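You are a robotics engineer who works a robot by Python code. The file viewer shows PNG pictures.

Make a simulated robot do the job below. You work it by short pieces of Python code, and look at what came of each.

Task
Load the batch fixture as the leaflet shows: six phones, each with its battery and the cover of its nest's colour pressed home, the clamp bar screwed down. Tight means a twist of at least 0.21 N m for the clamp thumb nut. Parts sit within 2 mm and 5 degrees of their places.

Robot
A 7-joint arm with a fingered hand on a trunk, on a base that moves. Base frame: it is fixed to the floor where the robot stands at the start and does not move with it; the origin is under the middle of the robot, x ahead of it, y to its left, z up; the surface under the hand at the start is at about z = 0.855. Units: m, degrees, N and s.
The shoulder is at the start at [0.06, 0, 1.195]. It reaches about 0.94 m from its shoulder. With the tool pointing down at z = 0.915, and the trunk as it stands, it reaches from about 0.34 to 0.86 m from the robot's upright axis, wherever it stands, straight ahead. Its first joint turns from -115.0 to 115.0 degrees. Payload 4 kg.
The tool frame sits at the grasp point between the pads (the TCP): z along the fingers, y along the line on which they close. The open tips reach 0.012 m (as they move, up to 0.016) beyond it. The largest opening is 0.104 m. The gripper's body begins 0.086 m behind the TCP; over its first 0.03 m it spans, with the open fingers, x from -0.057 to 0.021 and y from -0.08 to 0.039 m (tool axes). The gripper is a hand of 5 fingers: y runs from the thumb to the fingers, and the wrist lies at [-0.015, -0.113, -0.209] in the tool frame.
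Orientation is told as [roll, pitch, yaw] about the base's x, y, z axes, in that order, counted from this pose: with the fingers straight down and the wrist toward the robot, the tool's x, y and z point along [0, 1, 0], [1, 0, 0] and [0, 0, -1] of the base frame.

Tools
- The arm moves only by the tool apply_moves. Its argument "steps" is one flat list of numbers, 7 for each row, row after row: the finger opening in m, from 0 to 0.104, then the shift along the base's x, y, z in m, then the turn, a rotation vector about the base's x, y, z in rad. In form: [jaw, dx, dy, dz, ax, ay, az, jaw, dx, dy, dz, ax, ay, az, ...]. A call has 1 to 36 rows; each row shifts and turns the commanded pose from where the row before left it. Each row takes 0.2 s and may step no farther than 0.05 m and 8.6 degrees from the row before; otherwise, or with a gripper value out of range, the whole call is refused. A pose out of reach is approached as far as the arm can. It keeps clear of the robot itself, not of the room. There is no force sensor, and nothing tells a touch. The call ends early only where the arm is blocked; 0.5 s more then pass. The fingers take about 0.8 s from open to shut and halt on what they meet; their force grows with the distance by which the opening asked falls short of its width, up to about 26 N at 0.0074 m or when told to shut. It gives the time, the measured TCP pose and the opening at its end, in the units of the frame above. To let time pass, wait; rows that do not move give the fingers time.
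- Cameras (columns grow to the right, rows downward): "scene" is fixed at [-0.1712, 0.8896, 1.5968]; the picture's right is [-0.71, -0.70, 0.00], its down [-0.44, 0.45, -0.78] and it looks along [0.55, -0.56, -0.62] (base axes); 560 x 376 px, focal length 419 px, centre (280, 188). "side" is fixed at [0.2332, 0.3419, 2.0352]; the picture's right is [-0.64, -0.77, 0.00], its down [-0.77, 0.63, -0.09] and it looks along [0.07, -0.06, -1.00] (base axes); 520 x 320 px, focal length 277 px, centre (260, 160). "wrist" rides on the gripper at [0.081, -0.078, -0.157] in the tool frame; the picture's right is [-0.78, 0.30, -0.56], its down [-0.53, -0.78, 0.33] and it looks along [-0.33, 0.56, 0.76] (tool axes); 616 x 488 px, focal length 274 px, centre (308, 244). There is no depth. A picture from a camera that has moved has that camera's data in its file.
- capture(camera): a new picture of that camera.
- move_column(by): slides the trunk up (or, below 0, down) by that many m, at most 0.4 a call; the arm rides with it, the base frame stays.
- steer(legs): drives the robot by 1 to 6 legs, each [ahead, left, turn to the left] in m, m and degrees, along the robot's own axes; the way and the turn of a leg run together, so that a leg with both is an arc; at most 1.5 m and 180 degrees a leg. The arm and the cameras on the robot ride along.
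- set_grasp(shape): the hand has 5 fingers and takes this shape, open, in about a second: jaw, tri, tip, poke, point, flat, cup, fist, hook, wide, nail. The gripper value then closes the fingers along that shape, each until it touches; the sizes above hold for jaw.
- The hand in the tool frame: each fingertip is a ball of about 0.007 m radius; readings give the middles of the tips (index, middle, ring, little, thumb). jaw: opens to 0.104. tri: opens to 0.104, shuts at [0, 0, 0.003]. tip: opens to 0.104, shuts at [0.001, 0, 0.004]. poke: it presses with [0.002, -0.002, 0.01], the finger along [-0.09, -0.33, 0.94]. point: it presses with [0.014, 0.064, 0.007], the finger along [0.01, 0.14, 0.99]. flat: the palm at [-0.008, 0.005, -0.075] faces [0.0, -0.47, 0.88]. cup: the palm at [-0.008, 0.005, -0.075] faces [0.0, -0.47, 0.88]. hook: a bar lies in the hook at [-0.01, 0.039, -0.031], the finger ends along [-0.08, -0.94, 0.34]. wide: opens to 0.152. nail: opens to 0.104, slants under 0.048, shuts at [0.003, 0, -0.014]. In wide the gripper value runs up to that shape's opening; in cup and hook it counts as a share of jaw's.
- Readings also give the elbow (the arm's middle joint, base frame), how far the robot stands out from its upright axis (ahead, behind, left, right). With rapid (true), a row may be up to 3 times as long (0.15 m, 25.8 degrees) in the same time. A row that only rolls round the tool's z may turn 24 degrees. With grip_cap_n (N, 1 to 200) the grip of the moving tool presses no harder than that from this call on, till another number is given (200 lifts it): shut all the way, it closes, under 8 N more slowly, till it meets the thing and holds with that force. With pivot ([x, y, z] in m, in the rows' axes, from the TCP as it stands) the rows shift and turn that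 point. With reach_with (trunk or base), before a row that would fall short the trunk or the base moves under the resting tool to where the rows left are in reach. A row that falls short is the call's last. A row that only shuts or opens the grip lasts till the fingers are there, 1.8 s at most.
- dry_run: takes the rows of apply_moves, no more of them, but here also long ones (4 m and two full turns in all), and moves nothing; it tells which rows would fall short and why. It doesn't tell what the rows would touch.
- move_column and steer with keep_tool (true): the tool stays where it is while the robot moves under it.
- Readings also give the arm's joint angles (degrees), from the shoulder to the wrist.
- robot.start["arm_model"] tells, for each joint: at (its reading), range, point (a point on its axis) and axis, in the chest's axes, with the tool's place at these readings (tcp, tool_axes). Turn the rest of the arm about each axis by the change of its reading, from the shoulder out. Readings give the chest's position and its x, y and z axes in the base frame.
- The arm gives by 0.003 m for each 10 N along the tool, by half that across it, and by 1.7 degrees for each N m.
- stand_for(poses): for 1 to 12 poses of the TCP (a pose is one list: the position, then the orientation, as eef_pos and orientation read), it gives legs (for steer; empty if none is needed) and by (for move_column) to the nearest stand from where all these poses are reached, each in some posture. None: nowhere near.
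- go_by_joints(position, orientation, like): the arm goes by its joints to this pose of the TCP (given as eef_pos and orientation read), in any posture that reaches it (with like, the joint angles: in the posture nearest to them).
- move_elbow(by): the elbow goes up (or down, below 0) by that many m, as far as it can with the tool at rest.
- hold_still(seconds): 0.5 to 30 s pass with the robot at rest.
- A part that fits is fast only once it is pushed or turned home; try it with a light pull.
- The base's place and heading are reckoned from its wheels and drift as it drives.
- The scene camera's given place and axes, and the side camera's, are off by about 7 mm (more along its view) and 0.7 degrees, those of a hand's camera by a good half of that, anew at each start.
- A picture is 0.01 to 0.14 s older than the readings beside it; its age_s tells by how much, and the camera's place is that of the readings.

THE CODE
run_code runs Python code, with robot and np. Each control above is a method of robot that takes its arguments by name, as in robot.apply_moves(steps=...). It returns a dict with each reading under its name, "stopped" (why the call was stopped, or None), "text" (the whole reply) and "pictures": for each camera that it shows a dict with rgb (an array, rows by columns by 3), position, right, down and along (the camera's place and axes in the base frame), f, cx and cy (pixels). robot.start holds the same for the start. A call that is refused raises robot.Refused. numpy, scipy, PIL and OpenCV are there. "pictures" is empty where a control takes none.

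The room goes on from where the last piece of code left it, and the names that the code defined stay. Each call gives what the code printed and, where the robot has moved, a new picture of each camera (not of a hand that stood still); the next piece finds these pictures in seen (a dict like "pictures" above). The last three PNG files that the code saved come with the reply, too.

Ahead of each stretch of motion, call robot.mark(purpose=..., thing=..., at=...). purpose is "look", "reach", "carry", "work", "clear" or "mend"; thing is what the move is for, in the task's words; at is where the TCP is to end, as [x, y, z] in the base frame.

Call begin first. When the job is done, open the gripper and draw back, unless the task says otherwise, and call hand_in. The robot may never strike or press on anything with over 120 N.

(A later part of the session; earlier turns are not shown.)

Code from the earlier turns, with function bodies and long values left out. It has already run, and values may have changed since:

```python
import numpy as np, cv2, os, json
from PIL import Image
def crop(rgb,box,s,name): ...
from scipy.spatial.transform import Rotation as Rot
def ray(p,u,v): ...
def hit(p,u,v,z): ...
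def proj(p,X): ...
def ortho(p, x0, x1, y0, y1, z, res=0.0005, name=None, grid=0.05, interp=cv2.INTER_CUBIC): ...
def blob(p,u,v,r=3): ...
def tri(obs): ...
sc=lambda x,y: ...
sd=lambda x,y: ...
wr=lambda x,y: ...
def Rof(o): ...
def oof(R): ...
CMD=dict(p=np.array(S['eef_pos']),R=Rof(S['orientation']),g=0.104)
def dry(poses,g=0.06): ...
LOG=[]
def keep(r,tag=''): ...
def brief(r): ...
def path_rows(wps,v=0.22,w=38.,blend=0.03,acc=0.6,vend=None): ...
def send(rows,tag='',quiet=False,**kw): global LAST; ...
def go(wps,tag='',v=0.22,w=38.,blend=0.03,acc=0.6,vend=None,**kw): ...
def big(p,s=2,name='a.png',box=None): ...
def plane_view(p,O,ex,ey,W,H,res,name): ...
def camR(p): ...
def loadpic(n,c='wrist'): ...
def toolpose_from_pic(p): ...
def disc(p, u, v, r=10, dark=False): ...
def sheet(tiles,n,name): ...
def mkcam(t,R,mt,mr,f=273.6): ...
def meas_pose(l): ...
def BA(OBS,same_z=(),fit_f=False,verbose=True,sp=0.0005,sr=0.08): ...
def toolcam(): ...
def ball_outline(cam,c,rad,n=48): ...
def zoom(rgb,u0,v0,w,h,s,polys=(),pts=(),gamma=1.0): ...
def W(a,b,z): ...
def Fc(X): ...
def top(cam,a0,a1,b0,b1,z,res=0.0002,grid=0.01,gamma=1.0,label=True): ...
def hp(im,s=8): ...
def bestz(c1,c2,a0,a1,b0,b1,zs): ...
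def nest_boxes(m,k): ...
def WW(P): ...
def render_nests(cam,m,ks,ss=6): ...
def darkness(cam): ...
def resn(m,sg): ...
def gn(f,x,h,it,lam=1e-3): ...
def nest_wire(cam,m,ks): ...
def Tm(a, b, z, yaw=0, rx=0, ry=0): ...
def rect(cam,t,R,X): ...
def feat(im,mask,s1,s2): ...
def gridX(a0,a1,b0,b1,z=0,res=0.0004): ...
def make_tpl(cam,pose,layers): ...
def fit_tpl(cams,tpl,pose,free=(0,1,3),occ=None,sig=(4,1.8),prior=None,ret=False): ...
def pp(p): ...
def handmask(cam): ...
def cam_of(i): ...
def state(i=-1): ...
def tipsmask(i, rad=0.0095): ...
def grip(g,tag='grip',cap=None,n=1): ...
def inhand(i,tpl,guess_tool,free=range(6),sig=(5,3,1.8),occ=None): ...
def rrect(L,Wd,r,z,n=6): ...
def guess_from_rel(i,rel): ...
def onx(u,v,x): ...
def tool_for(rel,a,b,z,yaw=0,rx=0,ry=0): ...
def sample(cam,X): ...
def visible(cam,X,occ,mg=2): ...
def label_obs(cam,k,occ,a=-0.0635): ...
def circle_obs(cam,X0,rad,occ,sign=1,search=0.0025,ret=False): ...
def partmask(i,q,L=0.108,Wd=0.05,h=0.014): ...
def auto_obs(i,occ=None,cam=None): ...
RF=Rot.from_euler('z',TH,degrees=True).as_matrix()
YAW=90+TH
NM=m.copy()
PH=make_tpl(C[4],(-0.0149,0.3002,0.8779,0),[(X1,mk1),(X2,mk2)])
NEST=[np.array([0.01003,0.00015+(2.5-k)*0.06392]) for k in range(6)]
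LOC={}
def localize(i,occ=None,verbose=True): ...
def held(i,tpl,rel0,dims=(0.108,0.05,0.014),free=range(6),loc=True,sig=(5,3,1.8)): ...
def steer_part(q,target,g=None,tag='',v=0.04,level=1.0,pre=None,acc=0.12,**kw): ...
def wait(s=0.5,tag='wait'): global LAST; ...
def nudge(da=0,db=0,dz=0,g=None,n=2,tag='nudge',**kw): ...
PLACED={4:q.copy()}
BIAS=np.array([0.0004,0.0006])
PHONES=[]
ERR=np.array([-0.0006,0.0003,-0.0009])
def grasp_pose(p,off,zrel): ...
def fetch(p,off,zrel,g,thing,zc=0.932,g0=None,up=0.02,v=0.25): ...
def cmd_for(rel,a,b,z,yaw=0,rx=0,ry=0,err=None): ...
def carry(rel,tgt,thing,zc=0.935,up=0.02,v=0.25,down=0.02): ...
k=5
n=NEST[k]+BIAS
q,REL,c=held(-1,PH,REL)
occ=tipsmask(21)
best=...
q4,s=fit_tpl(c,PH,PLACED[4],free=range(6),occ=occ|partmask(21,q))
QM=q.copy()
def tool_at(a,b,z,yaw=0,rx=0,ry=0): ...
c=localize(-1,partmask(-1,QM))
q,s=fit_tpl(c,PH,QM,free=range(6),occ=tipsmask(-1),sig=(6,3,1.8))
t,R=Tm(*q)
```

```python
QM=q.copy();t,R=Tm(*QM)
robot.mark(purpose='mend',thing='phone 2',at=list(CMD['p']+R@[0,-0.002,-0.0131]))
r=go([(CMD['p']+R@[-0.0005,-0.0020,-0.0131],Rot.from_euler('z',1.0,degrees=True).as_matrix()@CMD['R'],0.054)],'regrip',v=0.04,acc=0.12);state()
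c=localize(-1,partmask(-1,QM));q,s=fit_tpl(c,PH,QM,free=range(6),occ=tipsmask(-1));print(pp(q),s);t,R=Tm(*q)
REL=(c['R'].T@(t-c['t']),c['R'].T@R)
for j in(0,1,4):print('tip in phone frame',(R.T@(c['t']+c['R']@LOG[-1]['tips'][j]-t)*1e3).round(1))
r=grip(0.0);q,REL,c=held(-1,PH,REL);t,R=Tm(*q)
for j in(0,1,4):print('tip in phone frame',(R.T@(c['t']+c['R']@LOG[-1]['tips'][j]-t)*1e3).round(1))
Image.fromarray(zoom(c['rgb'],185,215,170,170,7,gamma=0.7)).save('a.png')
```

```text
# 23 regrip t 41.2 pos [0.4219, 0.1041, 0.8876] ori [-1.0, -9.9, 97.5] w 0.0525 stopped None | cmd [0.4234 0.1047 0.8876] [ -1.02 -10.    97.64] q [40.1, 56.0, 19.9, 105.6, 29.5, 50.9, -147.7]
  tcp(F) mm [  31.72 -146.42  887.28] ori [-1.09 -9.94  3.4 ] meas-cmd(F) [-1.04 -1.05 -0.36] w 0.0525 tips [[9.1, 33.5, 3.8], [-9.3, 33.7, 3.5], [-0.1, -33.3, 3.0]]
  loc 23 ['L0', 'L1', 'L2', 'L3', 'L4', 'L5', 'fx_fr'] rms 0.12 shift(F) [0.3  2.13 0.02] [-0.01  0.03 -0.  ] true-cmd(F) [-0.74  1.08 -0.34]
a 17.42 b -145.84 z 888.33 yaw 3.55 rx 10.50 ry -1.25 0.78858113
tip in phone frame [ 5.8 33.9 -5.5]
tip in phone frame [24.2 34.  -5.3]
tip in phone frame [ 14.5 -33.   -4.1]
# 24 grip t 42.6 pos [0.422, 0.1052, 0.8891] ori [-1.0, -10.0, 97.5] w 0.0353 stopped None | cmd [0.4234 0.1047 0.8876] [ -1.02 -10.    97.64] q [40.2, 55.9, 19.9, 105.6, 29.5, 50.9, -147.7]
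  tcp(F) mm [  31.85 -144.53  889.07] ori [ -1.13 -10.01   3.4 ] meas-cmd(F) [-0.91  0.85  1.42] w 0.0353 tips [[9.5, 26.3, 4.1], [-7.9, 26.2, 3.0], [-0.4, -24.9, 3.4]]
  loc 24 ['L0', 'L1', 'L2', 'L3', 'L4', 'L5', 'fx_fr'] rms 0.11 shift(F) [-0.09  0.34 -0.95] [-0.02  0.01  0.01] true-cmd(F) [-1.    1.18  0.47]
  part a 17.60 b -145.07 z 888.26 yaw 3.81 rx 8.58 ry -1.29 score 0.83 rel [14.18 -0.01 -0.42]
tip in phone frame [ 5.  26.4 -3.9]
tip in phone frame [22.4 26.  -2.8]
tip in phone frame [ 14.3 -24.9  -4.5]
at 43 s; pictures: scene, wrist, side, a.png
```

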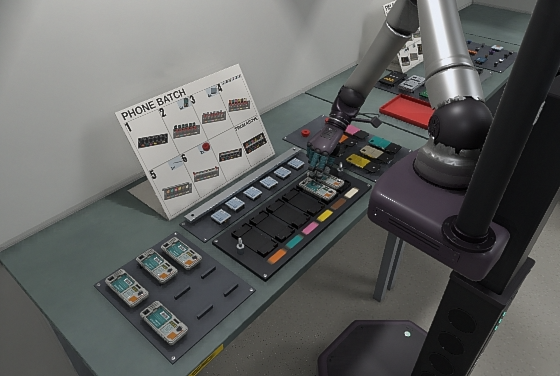

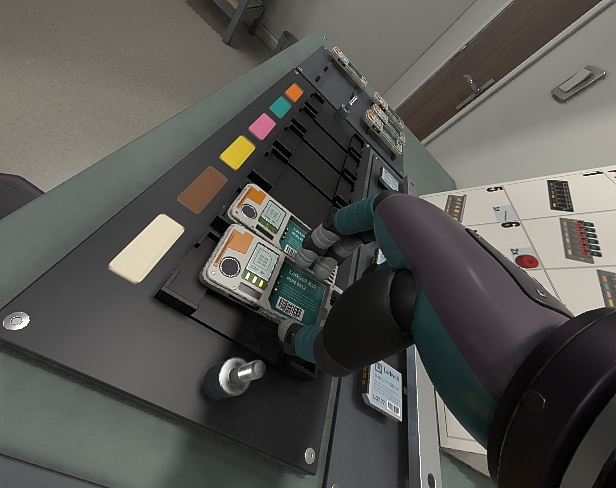

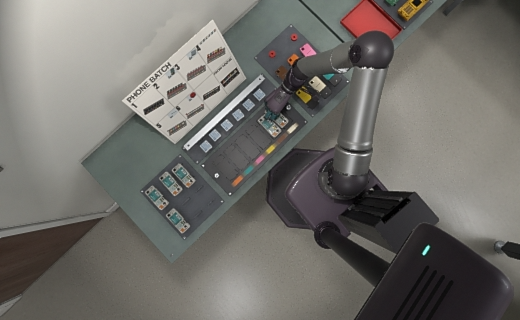

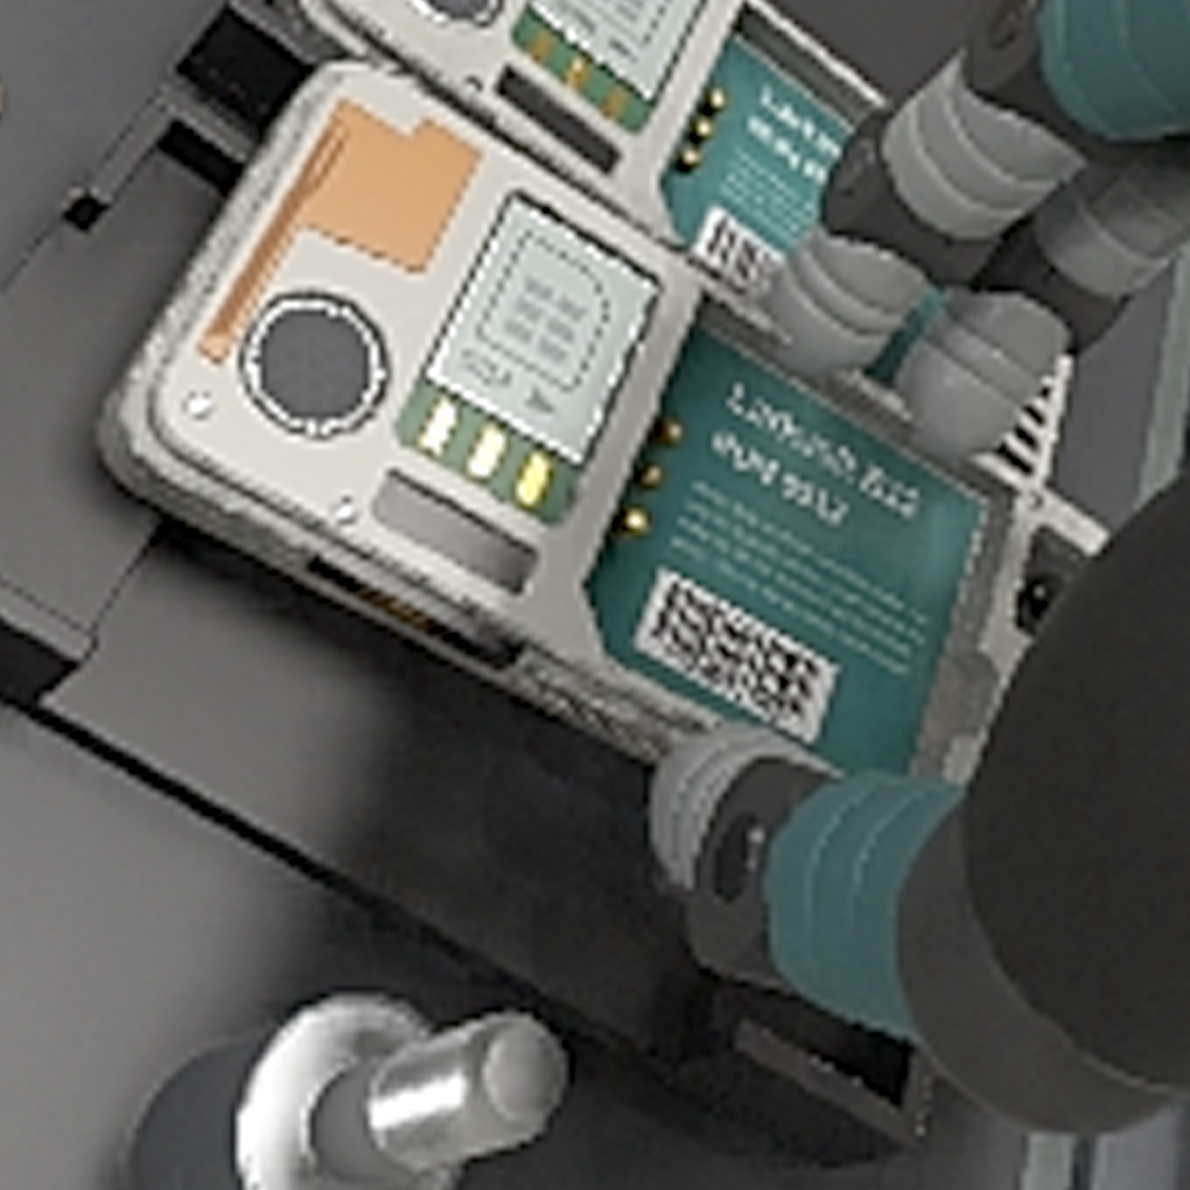

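```python
tiles=[]
for i,g in((7,PHONES[0]),(13,(0.0098,-0.0959,0.8875,0.3)),(19,PHONES[1]),(20,PHONES[1]),(23,QM),(24,QM)):
    c=cam_of(i);q_,s=fit_tpl(c,PH,g,free=range(6),occ=tipsmask(i));t,R=Tm(*q_)
    tp=[(R.T@(c['t']+c['R']@LOG[i]['tips'][j]-t)*1e3).round(1) for j in(0,1,4)];print(i,tp)
    im=zoom(c['rgb'],283,238,60,52,10,[proj(c,t+rrect(.1,.042,.005,0)@R.T)],pts=[proj(toolcam(),LOG[i]['tips'][j]) for j in(0,1)],gamma=0.7);cv2.putText(im,str(i),(5,20),0,.7,(255,255,0));tiles.append(im)
sheet(tiles,3,'a.png')
ns=sorted(int(f[:3]) for f in os.listdir('pics') if f.endswith('wrist.png'));print(ns[-14:])
for n_ in ns[-10:]:
    p=loadpic(n_);print(n_,p['position'],end=' | ')
print(LOG[21]['pic']['position'])
```

```text
7 [array([-9.3, 26.1, -3.8]), array([ 7.1, 26. , -3.9]), array([ -1.2, -26.5,  -3.4])]
13 [array([-10.7,  26.1,  -2.8]), array([ 7.9, 25.8, -3.2]), array([ -1.1, -26.1,  -2.2])]
19 [array([ 8.5, 27.9, -4.3]), array([25.5, 27. , -4.4]), array([ 17.2, -27.4,  -3.3])]
20 [array([ 7.6, 27.3, -3.9]), array([25.6, 27.2, -4.3]), array([ 17.3, -27.2,  -3.3])]
23 [array([ 5.8, 33.9, -5.5]), array([24.2, 33.9, -5.2]), array([ 14.5, -33. ,  -4.1])]
24 [array([ 4.9, 26.4, -3.9]), array([22.3, 26. , -2.8]), array([ 14.3, -24.9,  -4.4])]
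[64, 66, 67, 69, 70, 72, 73, 75, 76, 78, 79, 81, 83, 84]
70 [0.2801 0.5474 1.0328] | 72 [0.2803 0.5475 1.0328] | 73 [0.2803 0.5475 1.0328] | 75 [0.3426 0.0009 1.0466] | 76 [0.3426 0.0009 1.0466] | 78 [ 0.3526 -0.0087  1.0396] | 79 [ 0.3526 -0.0087  1.0396] | 81 [ 0.3528 -0.0105  1.0258] | 83 [ 0.3525 -0.0079  1.0277] | 84 [ 0.3525 -0.0079  1.0277] | [0.3426 0.0009 1.0466]
at 43 s; pictures: a.png
```

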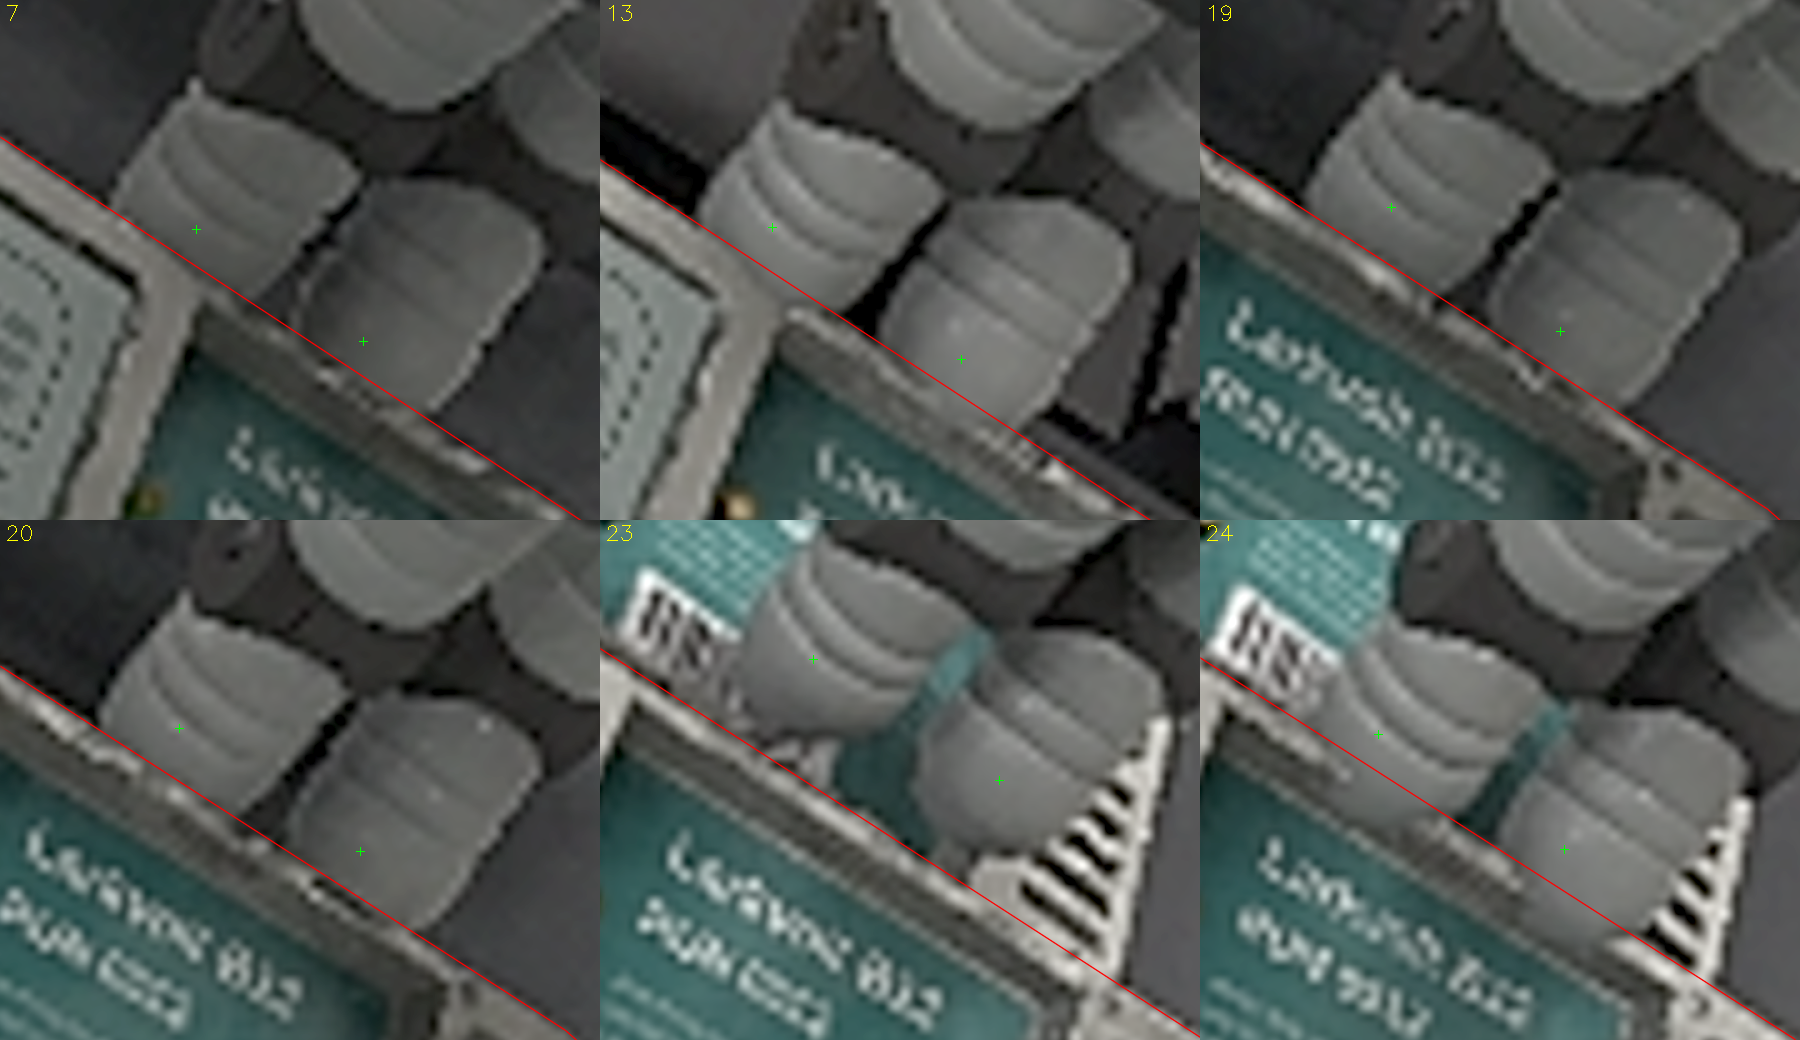

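```python
n=NEST[5]+BIAS;E=np.array([-0.0008,0.0008,-0.0003])
t1,R1=cmd_for(REL,0.0160,-0.1475,0.8905,3.0,7.0,-1.0,err=E)
t2,R2=cmd_for(REL,n[0]+0.0012,n[1]+0.0014,0.8903,0.2,3.5,-1.0,err=E)
robot.mark(purpose='mend',thing='phone 2',at=list(t2))
r=go([(t1,R1,0.0),(t2,R2,0.0)],'over nest5',v=0.04,acc=0.12,blend=0.003,w=15);state()
q,REL,c=held(-1,PH,REL);print(n);t,R=Tm(*q)
for j in(0,1,4):print('tip in phone frame',(R.T@(c['t']+c['R']@LOG[-1]['tips'][j]-t)*1e3).round(1))
Image.fromarray(zoom(c['rgb'],165,205,190,190,6.5,gamma=0.7)).save('a.png')
```

```text
# 25 over nest5 t 44.0 pos [0.4169, 0.0948, 0.8903] ori [-0.9, -5.1, 94.2] w 0.0331 stopped None | cmd [0.4182 0.0912 0.8904] [-0.86 -4.91 93.72] q [39.4, 52.4, 18.1, 109.1, 31.1, 46.4, -146.7]
  tcp(F) mm [  26.   -154.92  890.44] ori [-0.92 -5.13  0.14] meas-cmd(F) [-0.61  3.59  0.05] w 0.0331 tips [[9.5, 26.3, 4.1], [-8.5, 26.7, 3.9], [-4.2, -23.8, 1.4]]
  loc 25 ['L0', 'L1', 'L2', 'L3', 'L4', 'L5', 'bt_nr', 'fx_fr', 'fx_nr'] rms 0.20 shift(F) [-0.45 -0.35  0.04] [ 0.02  0.1  -0.05] true-cmd(F) [-1.06  3.24  0.09]
  part a 12.63 b -154.61 z 890.74 yaw 6.11 rx 2.15 ry 3.34 score 0.94 rel [12.92  0.69 -0.39]
[ 0.0104 -0.159 ]
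tip in phone frame [ 6.3 25.3 -2.7]
tip in phone frame [24.2 23.8 -1.1]
tip in phone frame [ 14.7 -26.   -1.9]
at 44 s; pictures: scene, wrist, side, a.png
```

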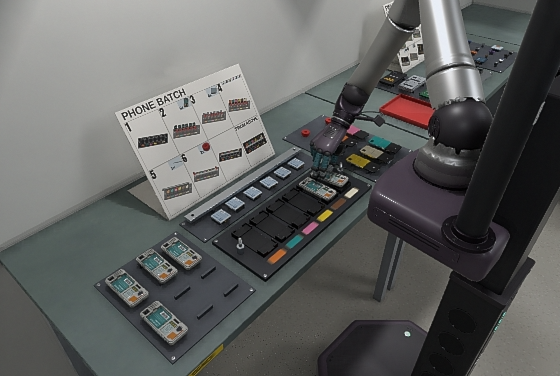

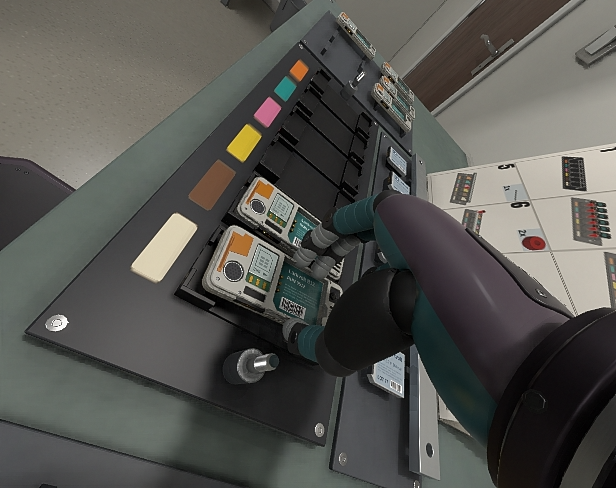

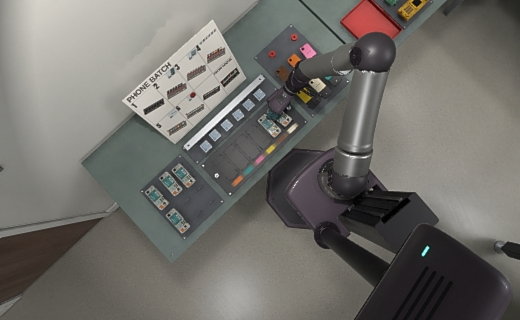

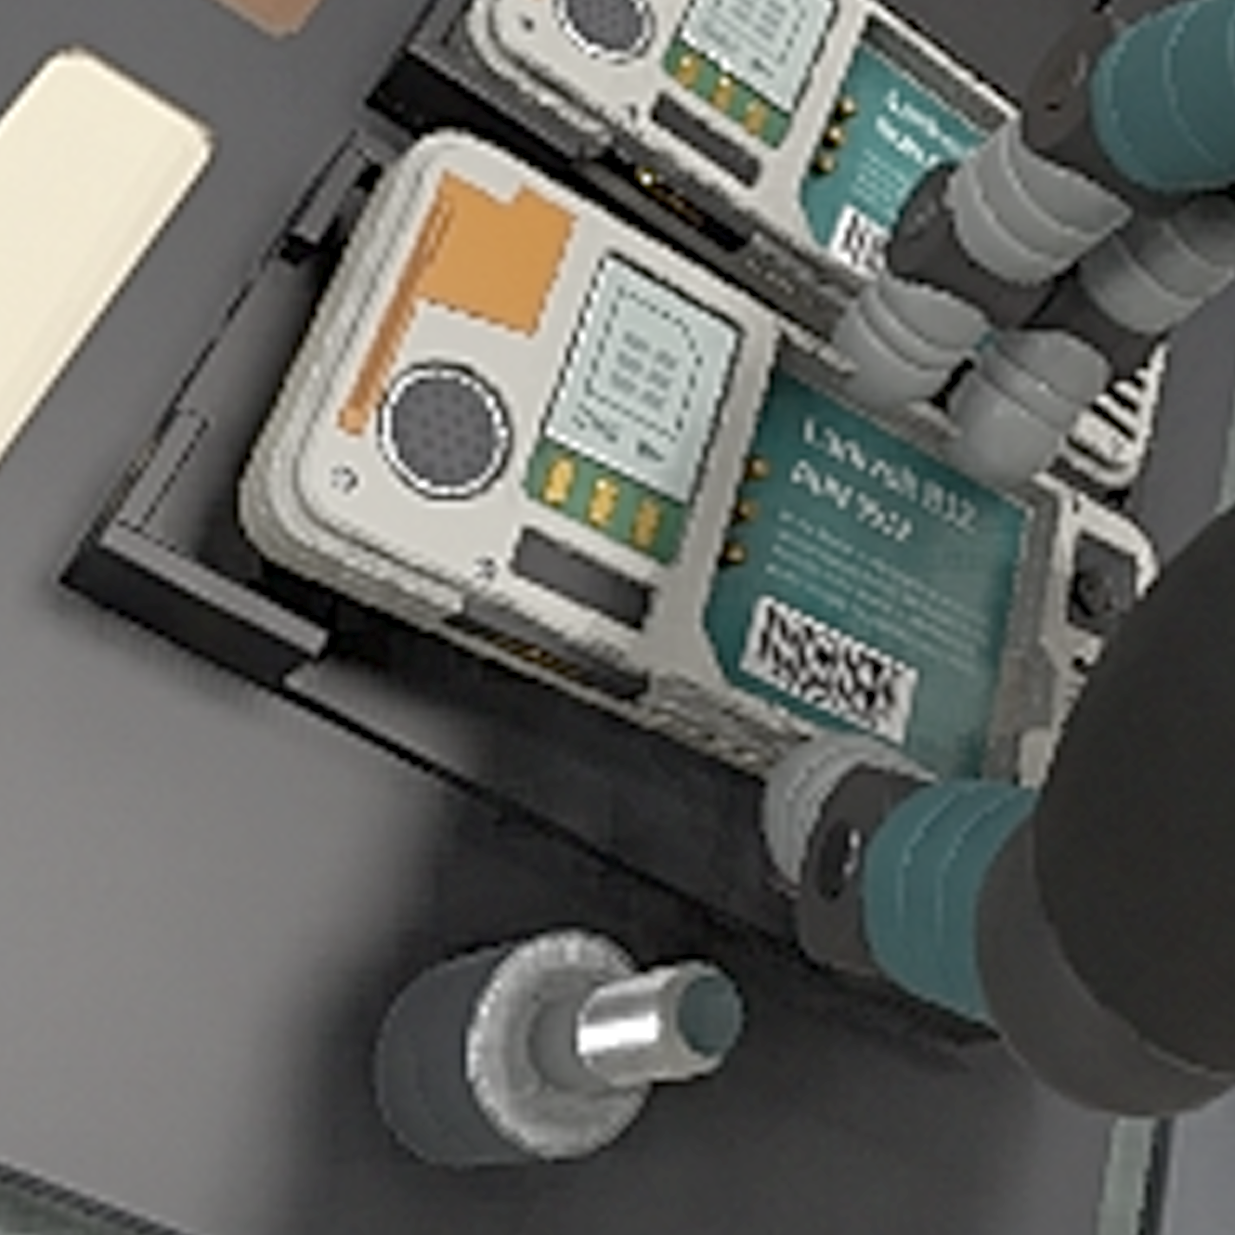

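```python
D=Rot.from_rotvec(RF@[0,np.radians(-2.0),0]).as_matrix()
r=go([(CMD['p']+RF@[-0.0005,0.0018,0.0025],D@CMD['R'],0.0)],'ease',v=0.03,acc=0.1,w=15);state()
def tipsin(q,c,i=-1):
    t,R=Tm(*q);print('  tips in part frame',[(R.T@(c['t']+c['R']@LOG[i]['tips'][j]-t)*1e3).round(1).tolist() for j in(0,1,4)])
q,REL,c=held(-1,PH,REL,sig=(8,5,3,1.8));tipsin(q,c)
Image.fromarray(zoom(c['rgb'],165,205,190,190,6.5,gamma=0.7)).save('a.png')
```

```text
# 26 ease t 45.2 pos [0.4179, 0.0916, 0.8935] ori [-2.7, -4.9, 94.0] w 0.0333 stopped None | cmd [0.4175 0.093  0.8929] [-2.87 -4.91 93.9 ] q [40.9, 51.6, 19.2, 110.6, 31.9, 44.6, -148.7]
  tcp(F) mm [  26.15 -157.04  893.32] ori [-2.78 -4.93 -0.08] meas-cmd(F) [ 0.04 -0.33  0.43] w 0.0333 tips [[7.5, 27.3, 4.1], [-8.6, 24.9, 3.4], [2.2, -24.6, 3.2]]
  loc 26 ['L0', 'L1', 'L2', 'L3', 'L4', 'L5', 'bt_nr', 'fx_fr', 'fx_nr'] rms 0.21 shift(F) [ 0.35  0.73 -0.28] [-0.02  0.02 -0.03] true-cmd(F) [0.38 0.4  0.15]
  part a 11.90 b -154.44 z 892.40 yaw -2.22 rx 2.85 ry 0.92 score 0.93 rel [14.62  1.78  0.1 ]
  tips in part frame [[6.4, 25.9, -2.6], [22.5, 24.0, -1.0], [13.6, -25.8, -3.3]]
at 45 s; pictures: scene, wrist, side, a.png
```

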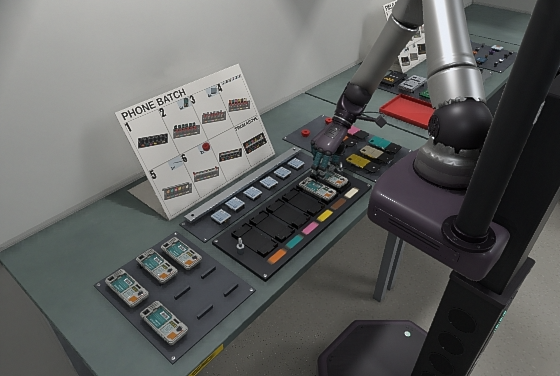

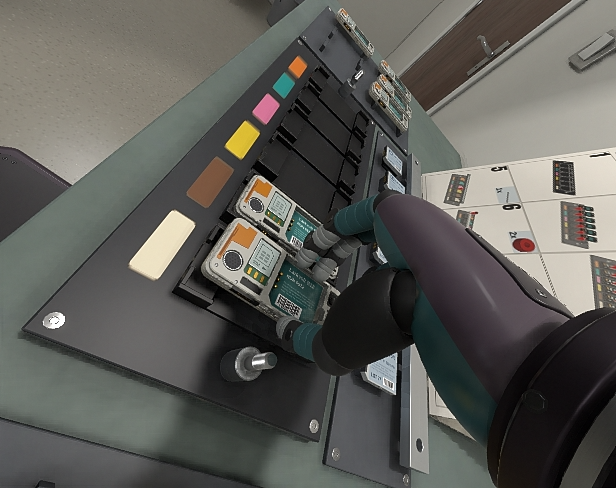

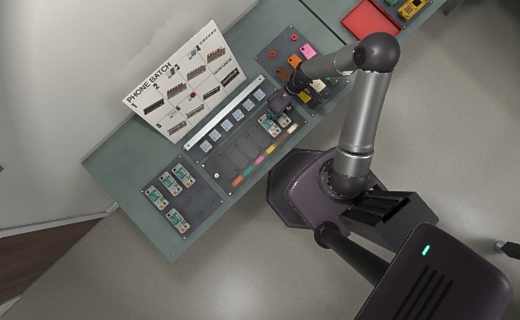

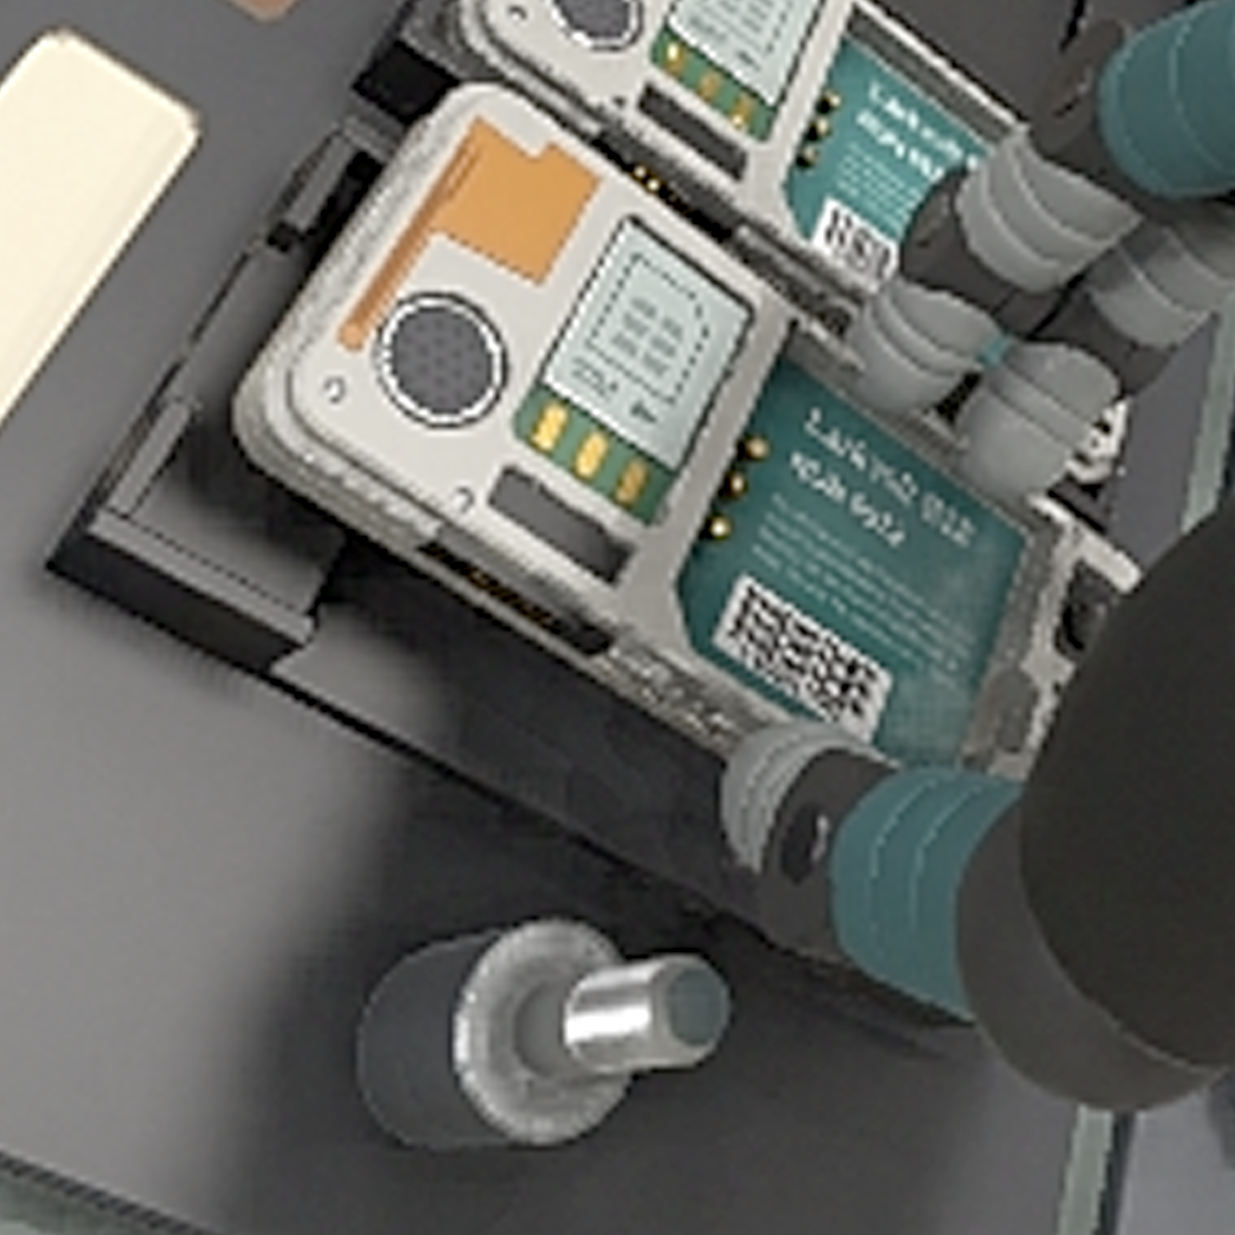

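```python
E=np.array([-0.0003,0.0005,-0.0003])
t1,R1=cmd_for(REL,n[0]+0.0013,n[1]+0.0012,0.8910,-0.3,3.0,-1.2,err=E)
t2,R2=cmd_for(REL,n[0]+0.0013,n[1]+0.0012,0.8872,-0.3,3.0,-1.2,err=E)
r=go([(t1,R1,0.0),(t2,R2,0.0)],'land nest5',v=0.03,acc=0.1,blend=0.002,w=15);state()
q,REL,c=held(-1,PH,REL,sig=(8,5,3,1.8));tipsin(q,c)
def corners(q,h=0.0107,L=0.1035,Wd=0.0452,k=None):
    t,R=Tm(*q);o=np.r_[NEST[k]+BIAS,0.877] if k is not None else 0
    print('  bottom corners off (NR,NL,FR,FL)',[((Fc(t+R@[sx*L/2,sy*Wd/2,-h])-o-[sx*L/2,sy*Wd/2,0])*1e3).round(1).tolist() for sx,sy in((-1,-1),(-1,1),(1,-1),(1,1))])
corners(q,k=5)
Image.fromarray(zoom(c['rgb'],165,205,190,190,6.5,gamma=0.7)).save('a.png')
```

```text
# 27 land nest5 t 46.3 pos [0.4186, 0.0892, 0.8881] ori [-4.9, -5.1, 96.1] w 0.0331 stopped None | cmd [0.4183 0.09   0.8887] [-4.89 -4.98 96.05] q [42.2, 52.7, 20.0, 110.4, 31.2, 44.4, -151.9]
  tcp(F) mm [  26.6  -159.56  887.84] ori [-4.92 -5.16  2.04] meas-cmd(F) [-0.05  0.17 -0.84] w 0.0331 tips [[7.5, 26.1, 4.3], [-9.2, 26.0, 4.1], [-1.4, -24.1, 1.8]]
  loc 27 ['L0', 'L1', 'L2', 'L3', 'L4', 'L5', 'bt_nr', 'fx_fr', 'fx_nr'] rms 0.20 shift(F) [-0.39  0.63  0.98] [ 0.1   0.07 -0.01] true-cmd(F) [-0.44  0.8   0.14]
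  part a 12.63 b -157.98 z 887.78 yaw 2.98 rx 2.56 ry -1.04 score 0.94 rel [13.58  1.33  0.02]
  tips in part frame [[6.8, 24.8, -2.7], [23.5, 24.3, -1.4], [14.6, -25.6, -2.0]]
  bottom corners off (NR,NL,FR,FL) [[3.6, -1.1, -1.9], [1.3, -1.2, 0.2], [3.5, 4.3, 0.0], [1.1, 4.2, 2.0]]
at 46 s; pictures: scene, wrist, side, a.png
```

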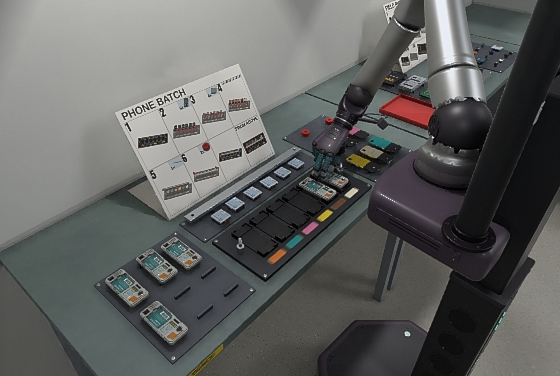

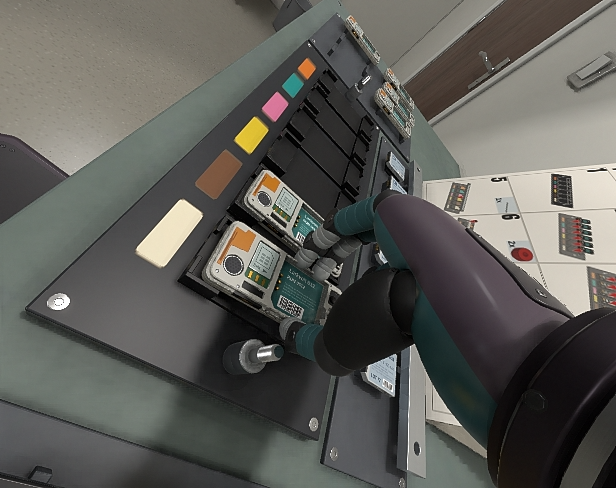

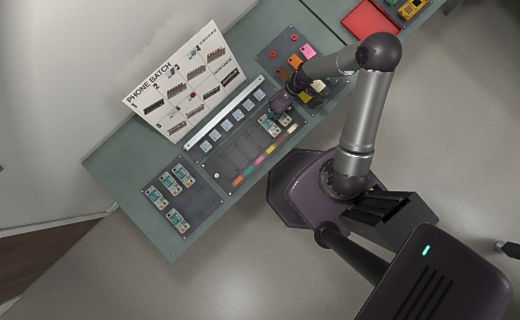

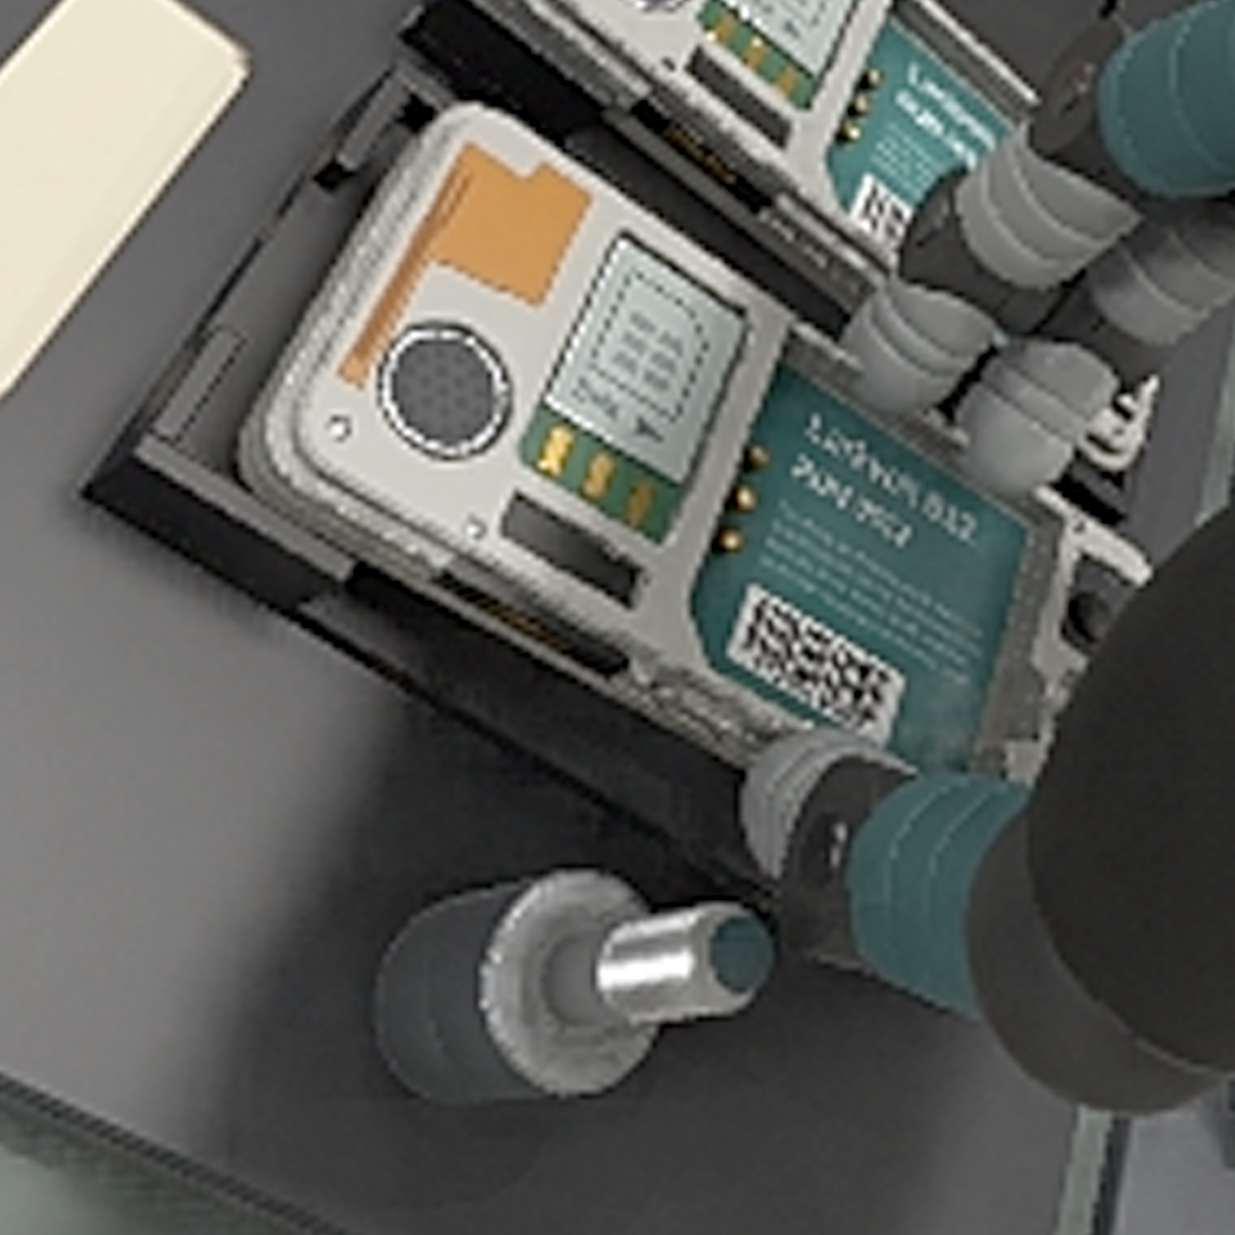

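```python
def rel_wp(p,R,da=0,db=0,dz=0,yaw=0,rx=0,ry=0,piv=None):
    D=RF@Rot.from_euler('xyz',[rx,ry,yaw],degrees=True).as_matrix()@RF.T;piv=p if piv is None else piv
    return piv+D@(p-piv)+RF@np.array([da,db,dz])*1e-3,D@R
piv=Tm(*q)[0]
p1,R1=rel_wp(CMD['p'],CMD['R'],-3.4,-0.3,-0.6,yaw=-1.2,piv=piv)
p2,R2=rel_wp(CMD['p'],CMD['R'],-3.2,-1.9,-1.4,yaw=-2.6,piv=piv)
r=go([(p1,R1,0.0),(p2,R2,0.0)],'slide nest5',v=0.012,acc=0.1,blend=0.001,w=8);state()
q,REL,c=held(-1,PH,REL,sig=(8,5,3,1.8));tipsin(q,c);corners(q,k=5)
Image.fromarray(zoom(c['rgb'],165,205,190,190,6.5,gamma=0.7)).save('a.png')
```

```text
# 28 slide nest5 t 47.1 pos [0.4144, 0.0881, 0.8871] ori [-4.9, -5.2, 93.8] w 0.0331 stopped None | cmd [0.4152 0.0872 0.8873] [-4.89 -4.98 93.45] q [43.6, 52.6, 20.3, 111.6, 32.5, 42.8, -152.2]
  tcp(F) mm [  23.68 -161.24  887.35] ori [-4.91 -5.23 -0.3 ] meas-cmd(F) [0.32 1.03 0.06] w 0.0331 tips [[7.5, 26.1, 4.3], [-9.2, 26.0, 4.1], [-1.4, -24.1, 1.8]]
  loc 28 ['L0', 'L1', 'L2', 'L3', 'L4', 'L5', 'bt_fr', 'bt_nr', 'fx_fr', 'fx_nr'] rms 0.20 shift(F) [-0.57  0.18  0.08] [0.01 0.08 0.06] true-cmd(F) [-0.25  1.21  0.15]
  part a 9.76 b -159.65 z 886.54 yaw 0.81 rx 2.57 ry -0.83 score 0.94 rel [13.39  1.27 -0.12]
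  tips in part frame [[6.7, 24.9, -2.8], [23.3, 24.4, -1.5], [14.4, -25.6, -2.0]]
  bottom corners off (NR,NL,FR,FL) [[-0.2, -0.8, -2.9], [-0.8, -0.9, -0.9], [-0.2, 0.6, -1.4], [-0.9, 0.6, 0.6]]
at 47 s; pictures: scene, wrist, side, a.png
```

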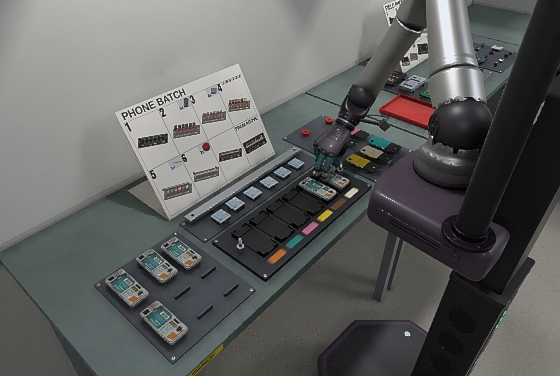

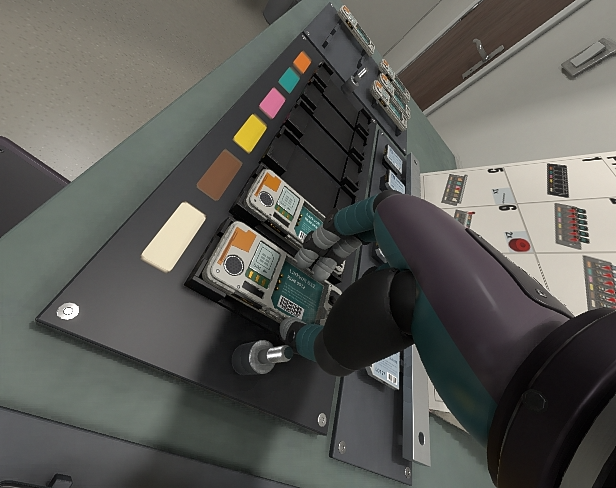

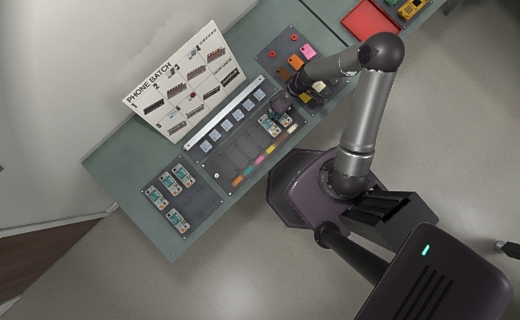

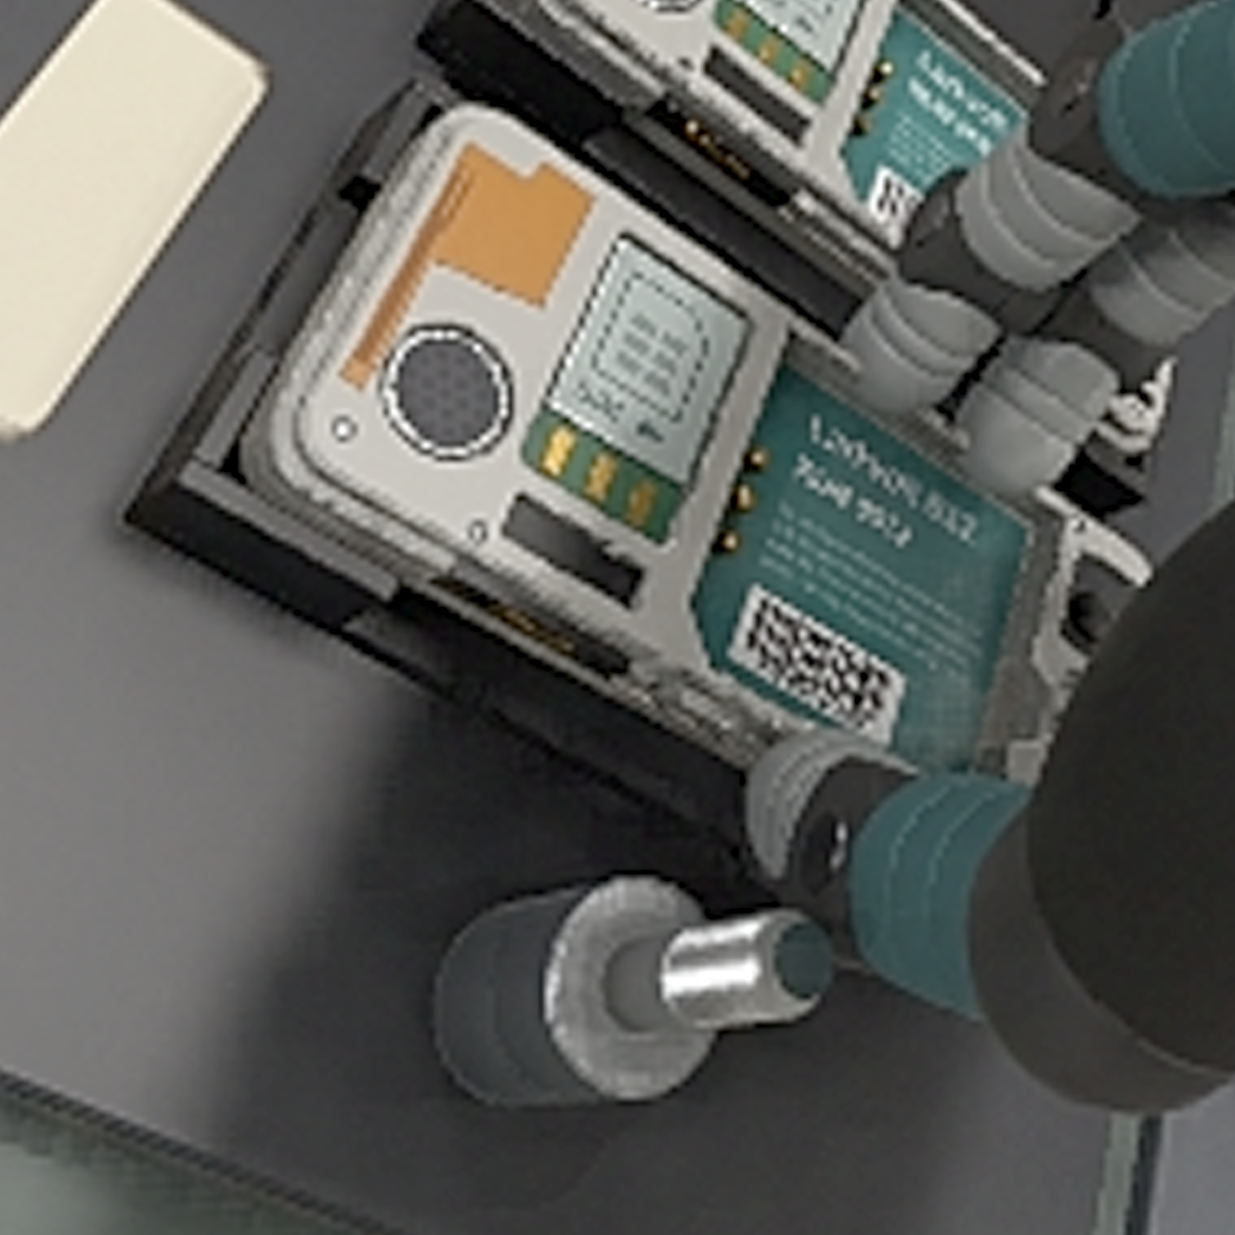

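```python
piv=Tm(*q)[0]
p1,R1=rel_wp(CMD['p'],CMD['R'],0.4,-0.2,-1.0,yaw=-0.9,piv=piv)
p2,R2=rel_wp(CMD['p'],CMD['R'],0.7,0.7,-4.6,yaw=-0.9,rx=-2.3,ry=0.8,piv=piv)
r=go([(p1,R1,0.0),(p2,R2,0.0)],'seat nest5',v=0.012,acc=0.1,blend=0.001,w=8);state()
q,REL,c=held(-1,PH,REL,sig=(8,5,3,1.8));tipsin(q,c);corners(q,k=5)
```

```text
# 29 seat nest5 t 48.1 pos [0.4145, 0.0885, 0.8873] ori [-4.1, -3.3, 92.7] w 0.0338 stopped None | cmd [0.4158 0.0878 0.8826] [-4.11 -2.68 92.52] q [42.3, 51.8, 19.9, 112.4, 32.8, 40.8, -150.5]
  tcp(F) mm [  22.92 -160.5   886.66] ori [-4.22 -3.34 -1.44] meas-cmd(F) [-1.1   1.25  4.06] w 0.0338 tips [[7.5, 26.1, 4.3], [-8.8, 25.5, 3.6], [-1.4, -24.1, 1.8]]
  loc 29 ['L0', 'L1', 'L2', 'L3', 'L4', 'L5', 'bt_fr', 'bt_nr', 'fx_fr', 'fx_nr'] rms 0.20 shift(F) [-0.04  0.53  0.1 ] [0.03 0.04 0.01] true-cmd(F) [-1.14  1.78  4.16]
  part a 9.27 b -158.98 z 885.43 yaw 0.25 rx 1.36 ry -3.25 score 0.93 rel [13.7   0.57  0.37]
  tips in part frame [[7.1, 25.4, -3.0], [23.3, 24.3, -2.0], [14.3, -25.1, -2.0]]
  bottom corners off (NR,NL,FR,FL) [[-0.3, 0.1, -5.7], [-0.6, 0.1, -4.6], [-0.5, 0.6, 0.1], [-0.8, 0.5, 1.2]]
at 48 s; pictures: scene, wrist, side
```

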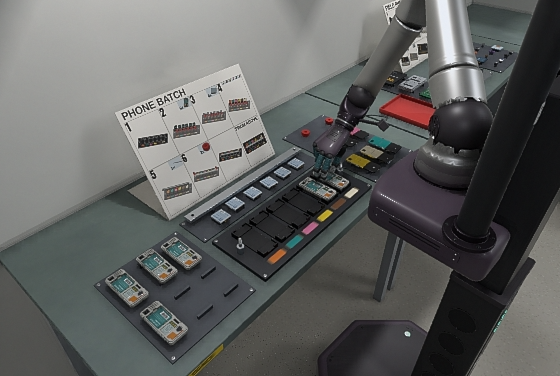

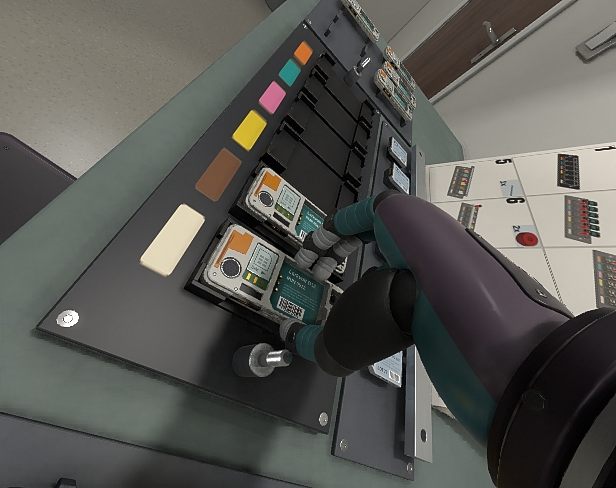

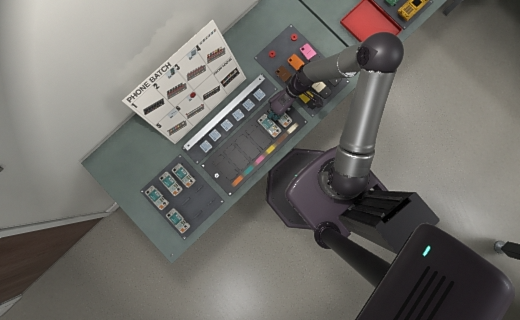

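```python
piv=Tm(*q)[0]
p1,R1=rel_wp(CMD['p'],CMD['R'],0.2,-0.3,3.0,yaw=-0.8,rx=1.0,piv=piv)
r=go([(p1,R1,0.0)],'ease nest5',v=0.012,acc=0.1,blend=0.001,w=8);state()
q,REL,c=held(-1,PH,REL,sig=(8,5,3,1.8));tipsin(q,c);corners(q,k=5)
Image.fromarray(zoom(c['rgb'],165,205,190,190,6.5,gamma=0.7)).save('a.png')
```

```text
# 30 ease nest5 t 49.1 pos [0.4157, 0.0879, 0.8858] ori [-3.8, -3.8, 91.6] w 0.0335 stopped None | cmd [0.416  0.0874 0.8856] [-4.09 -3.68 91.71] q [42.7, 52.2, 20.0, 112.1, 33.2, 40.9, -150.2]
  tcp(F) mm [  24.33 -161.09  885.66] ori [-3.89 -3.84 -2.46] meas-cmd(F) [0.15 1.12 0.11] w 0.0335 tips [[7.5, 26.1, 4.3], [-8.8, 25.9, 3.9], [-1.4, -24.1, 1.8]]
  loc 30 ['L0', 'L1', 'L2', 'L3', 'L4', 'L5', 'bt_fr', 'bt_nr', 'fx_fr', 'fx_nr'] rms 0.24 shift(F) [-0.4   0.01 -0.24] [-0.01  0.05 -0.03] true-cmd(F) [-0.25  1.13 -0.13]
  part a 10.61 b -159.63 z 884.56 yaw -0.61 rx 1.44 ry -0.66 score 0.93 rel [13.41  0.81  0.02]
  tips in part frame [[7.0, 25.2, -2.9], [23.2, 24.4, -1.6], [14.0, -25.3, -2.0]]
  bottom corners off (NR,NL,FR,FL) [[0.1, 0.2, -4.3], [0.5, 0.2, -3.2], [0.1, -0.9, -3.1], [0.5, -0.9, -2.0]]
at 49 s; pictures: scene, wrist, side, a.png
```

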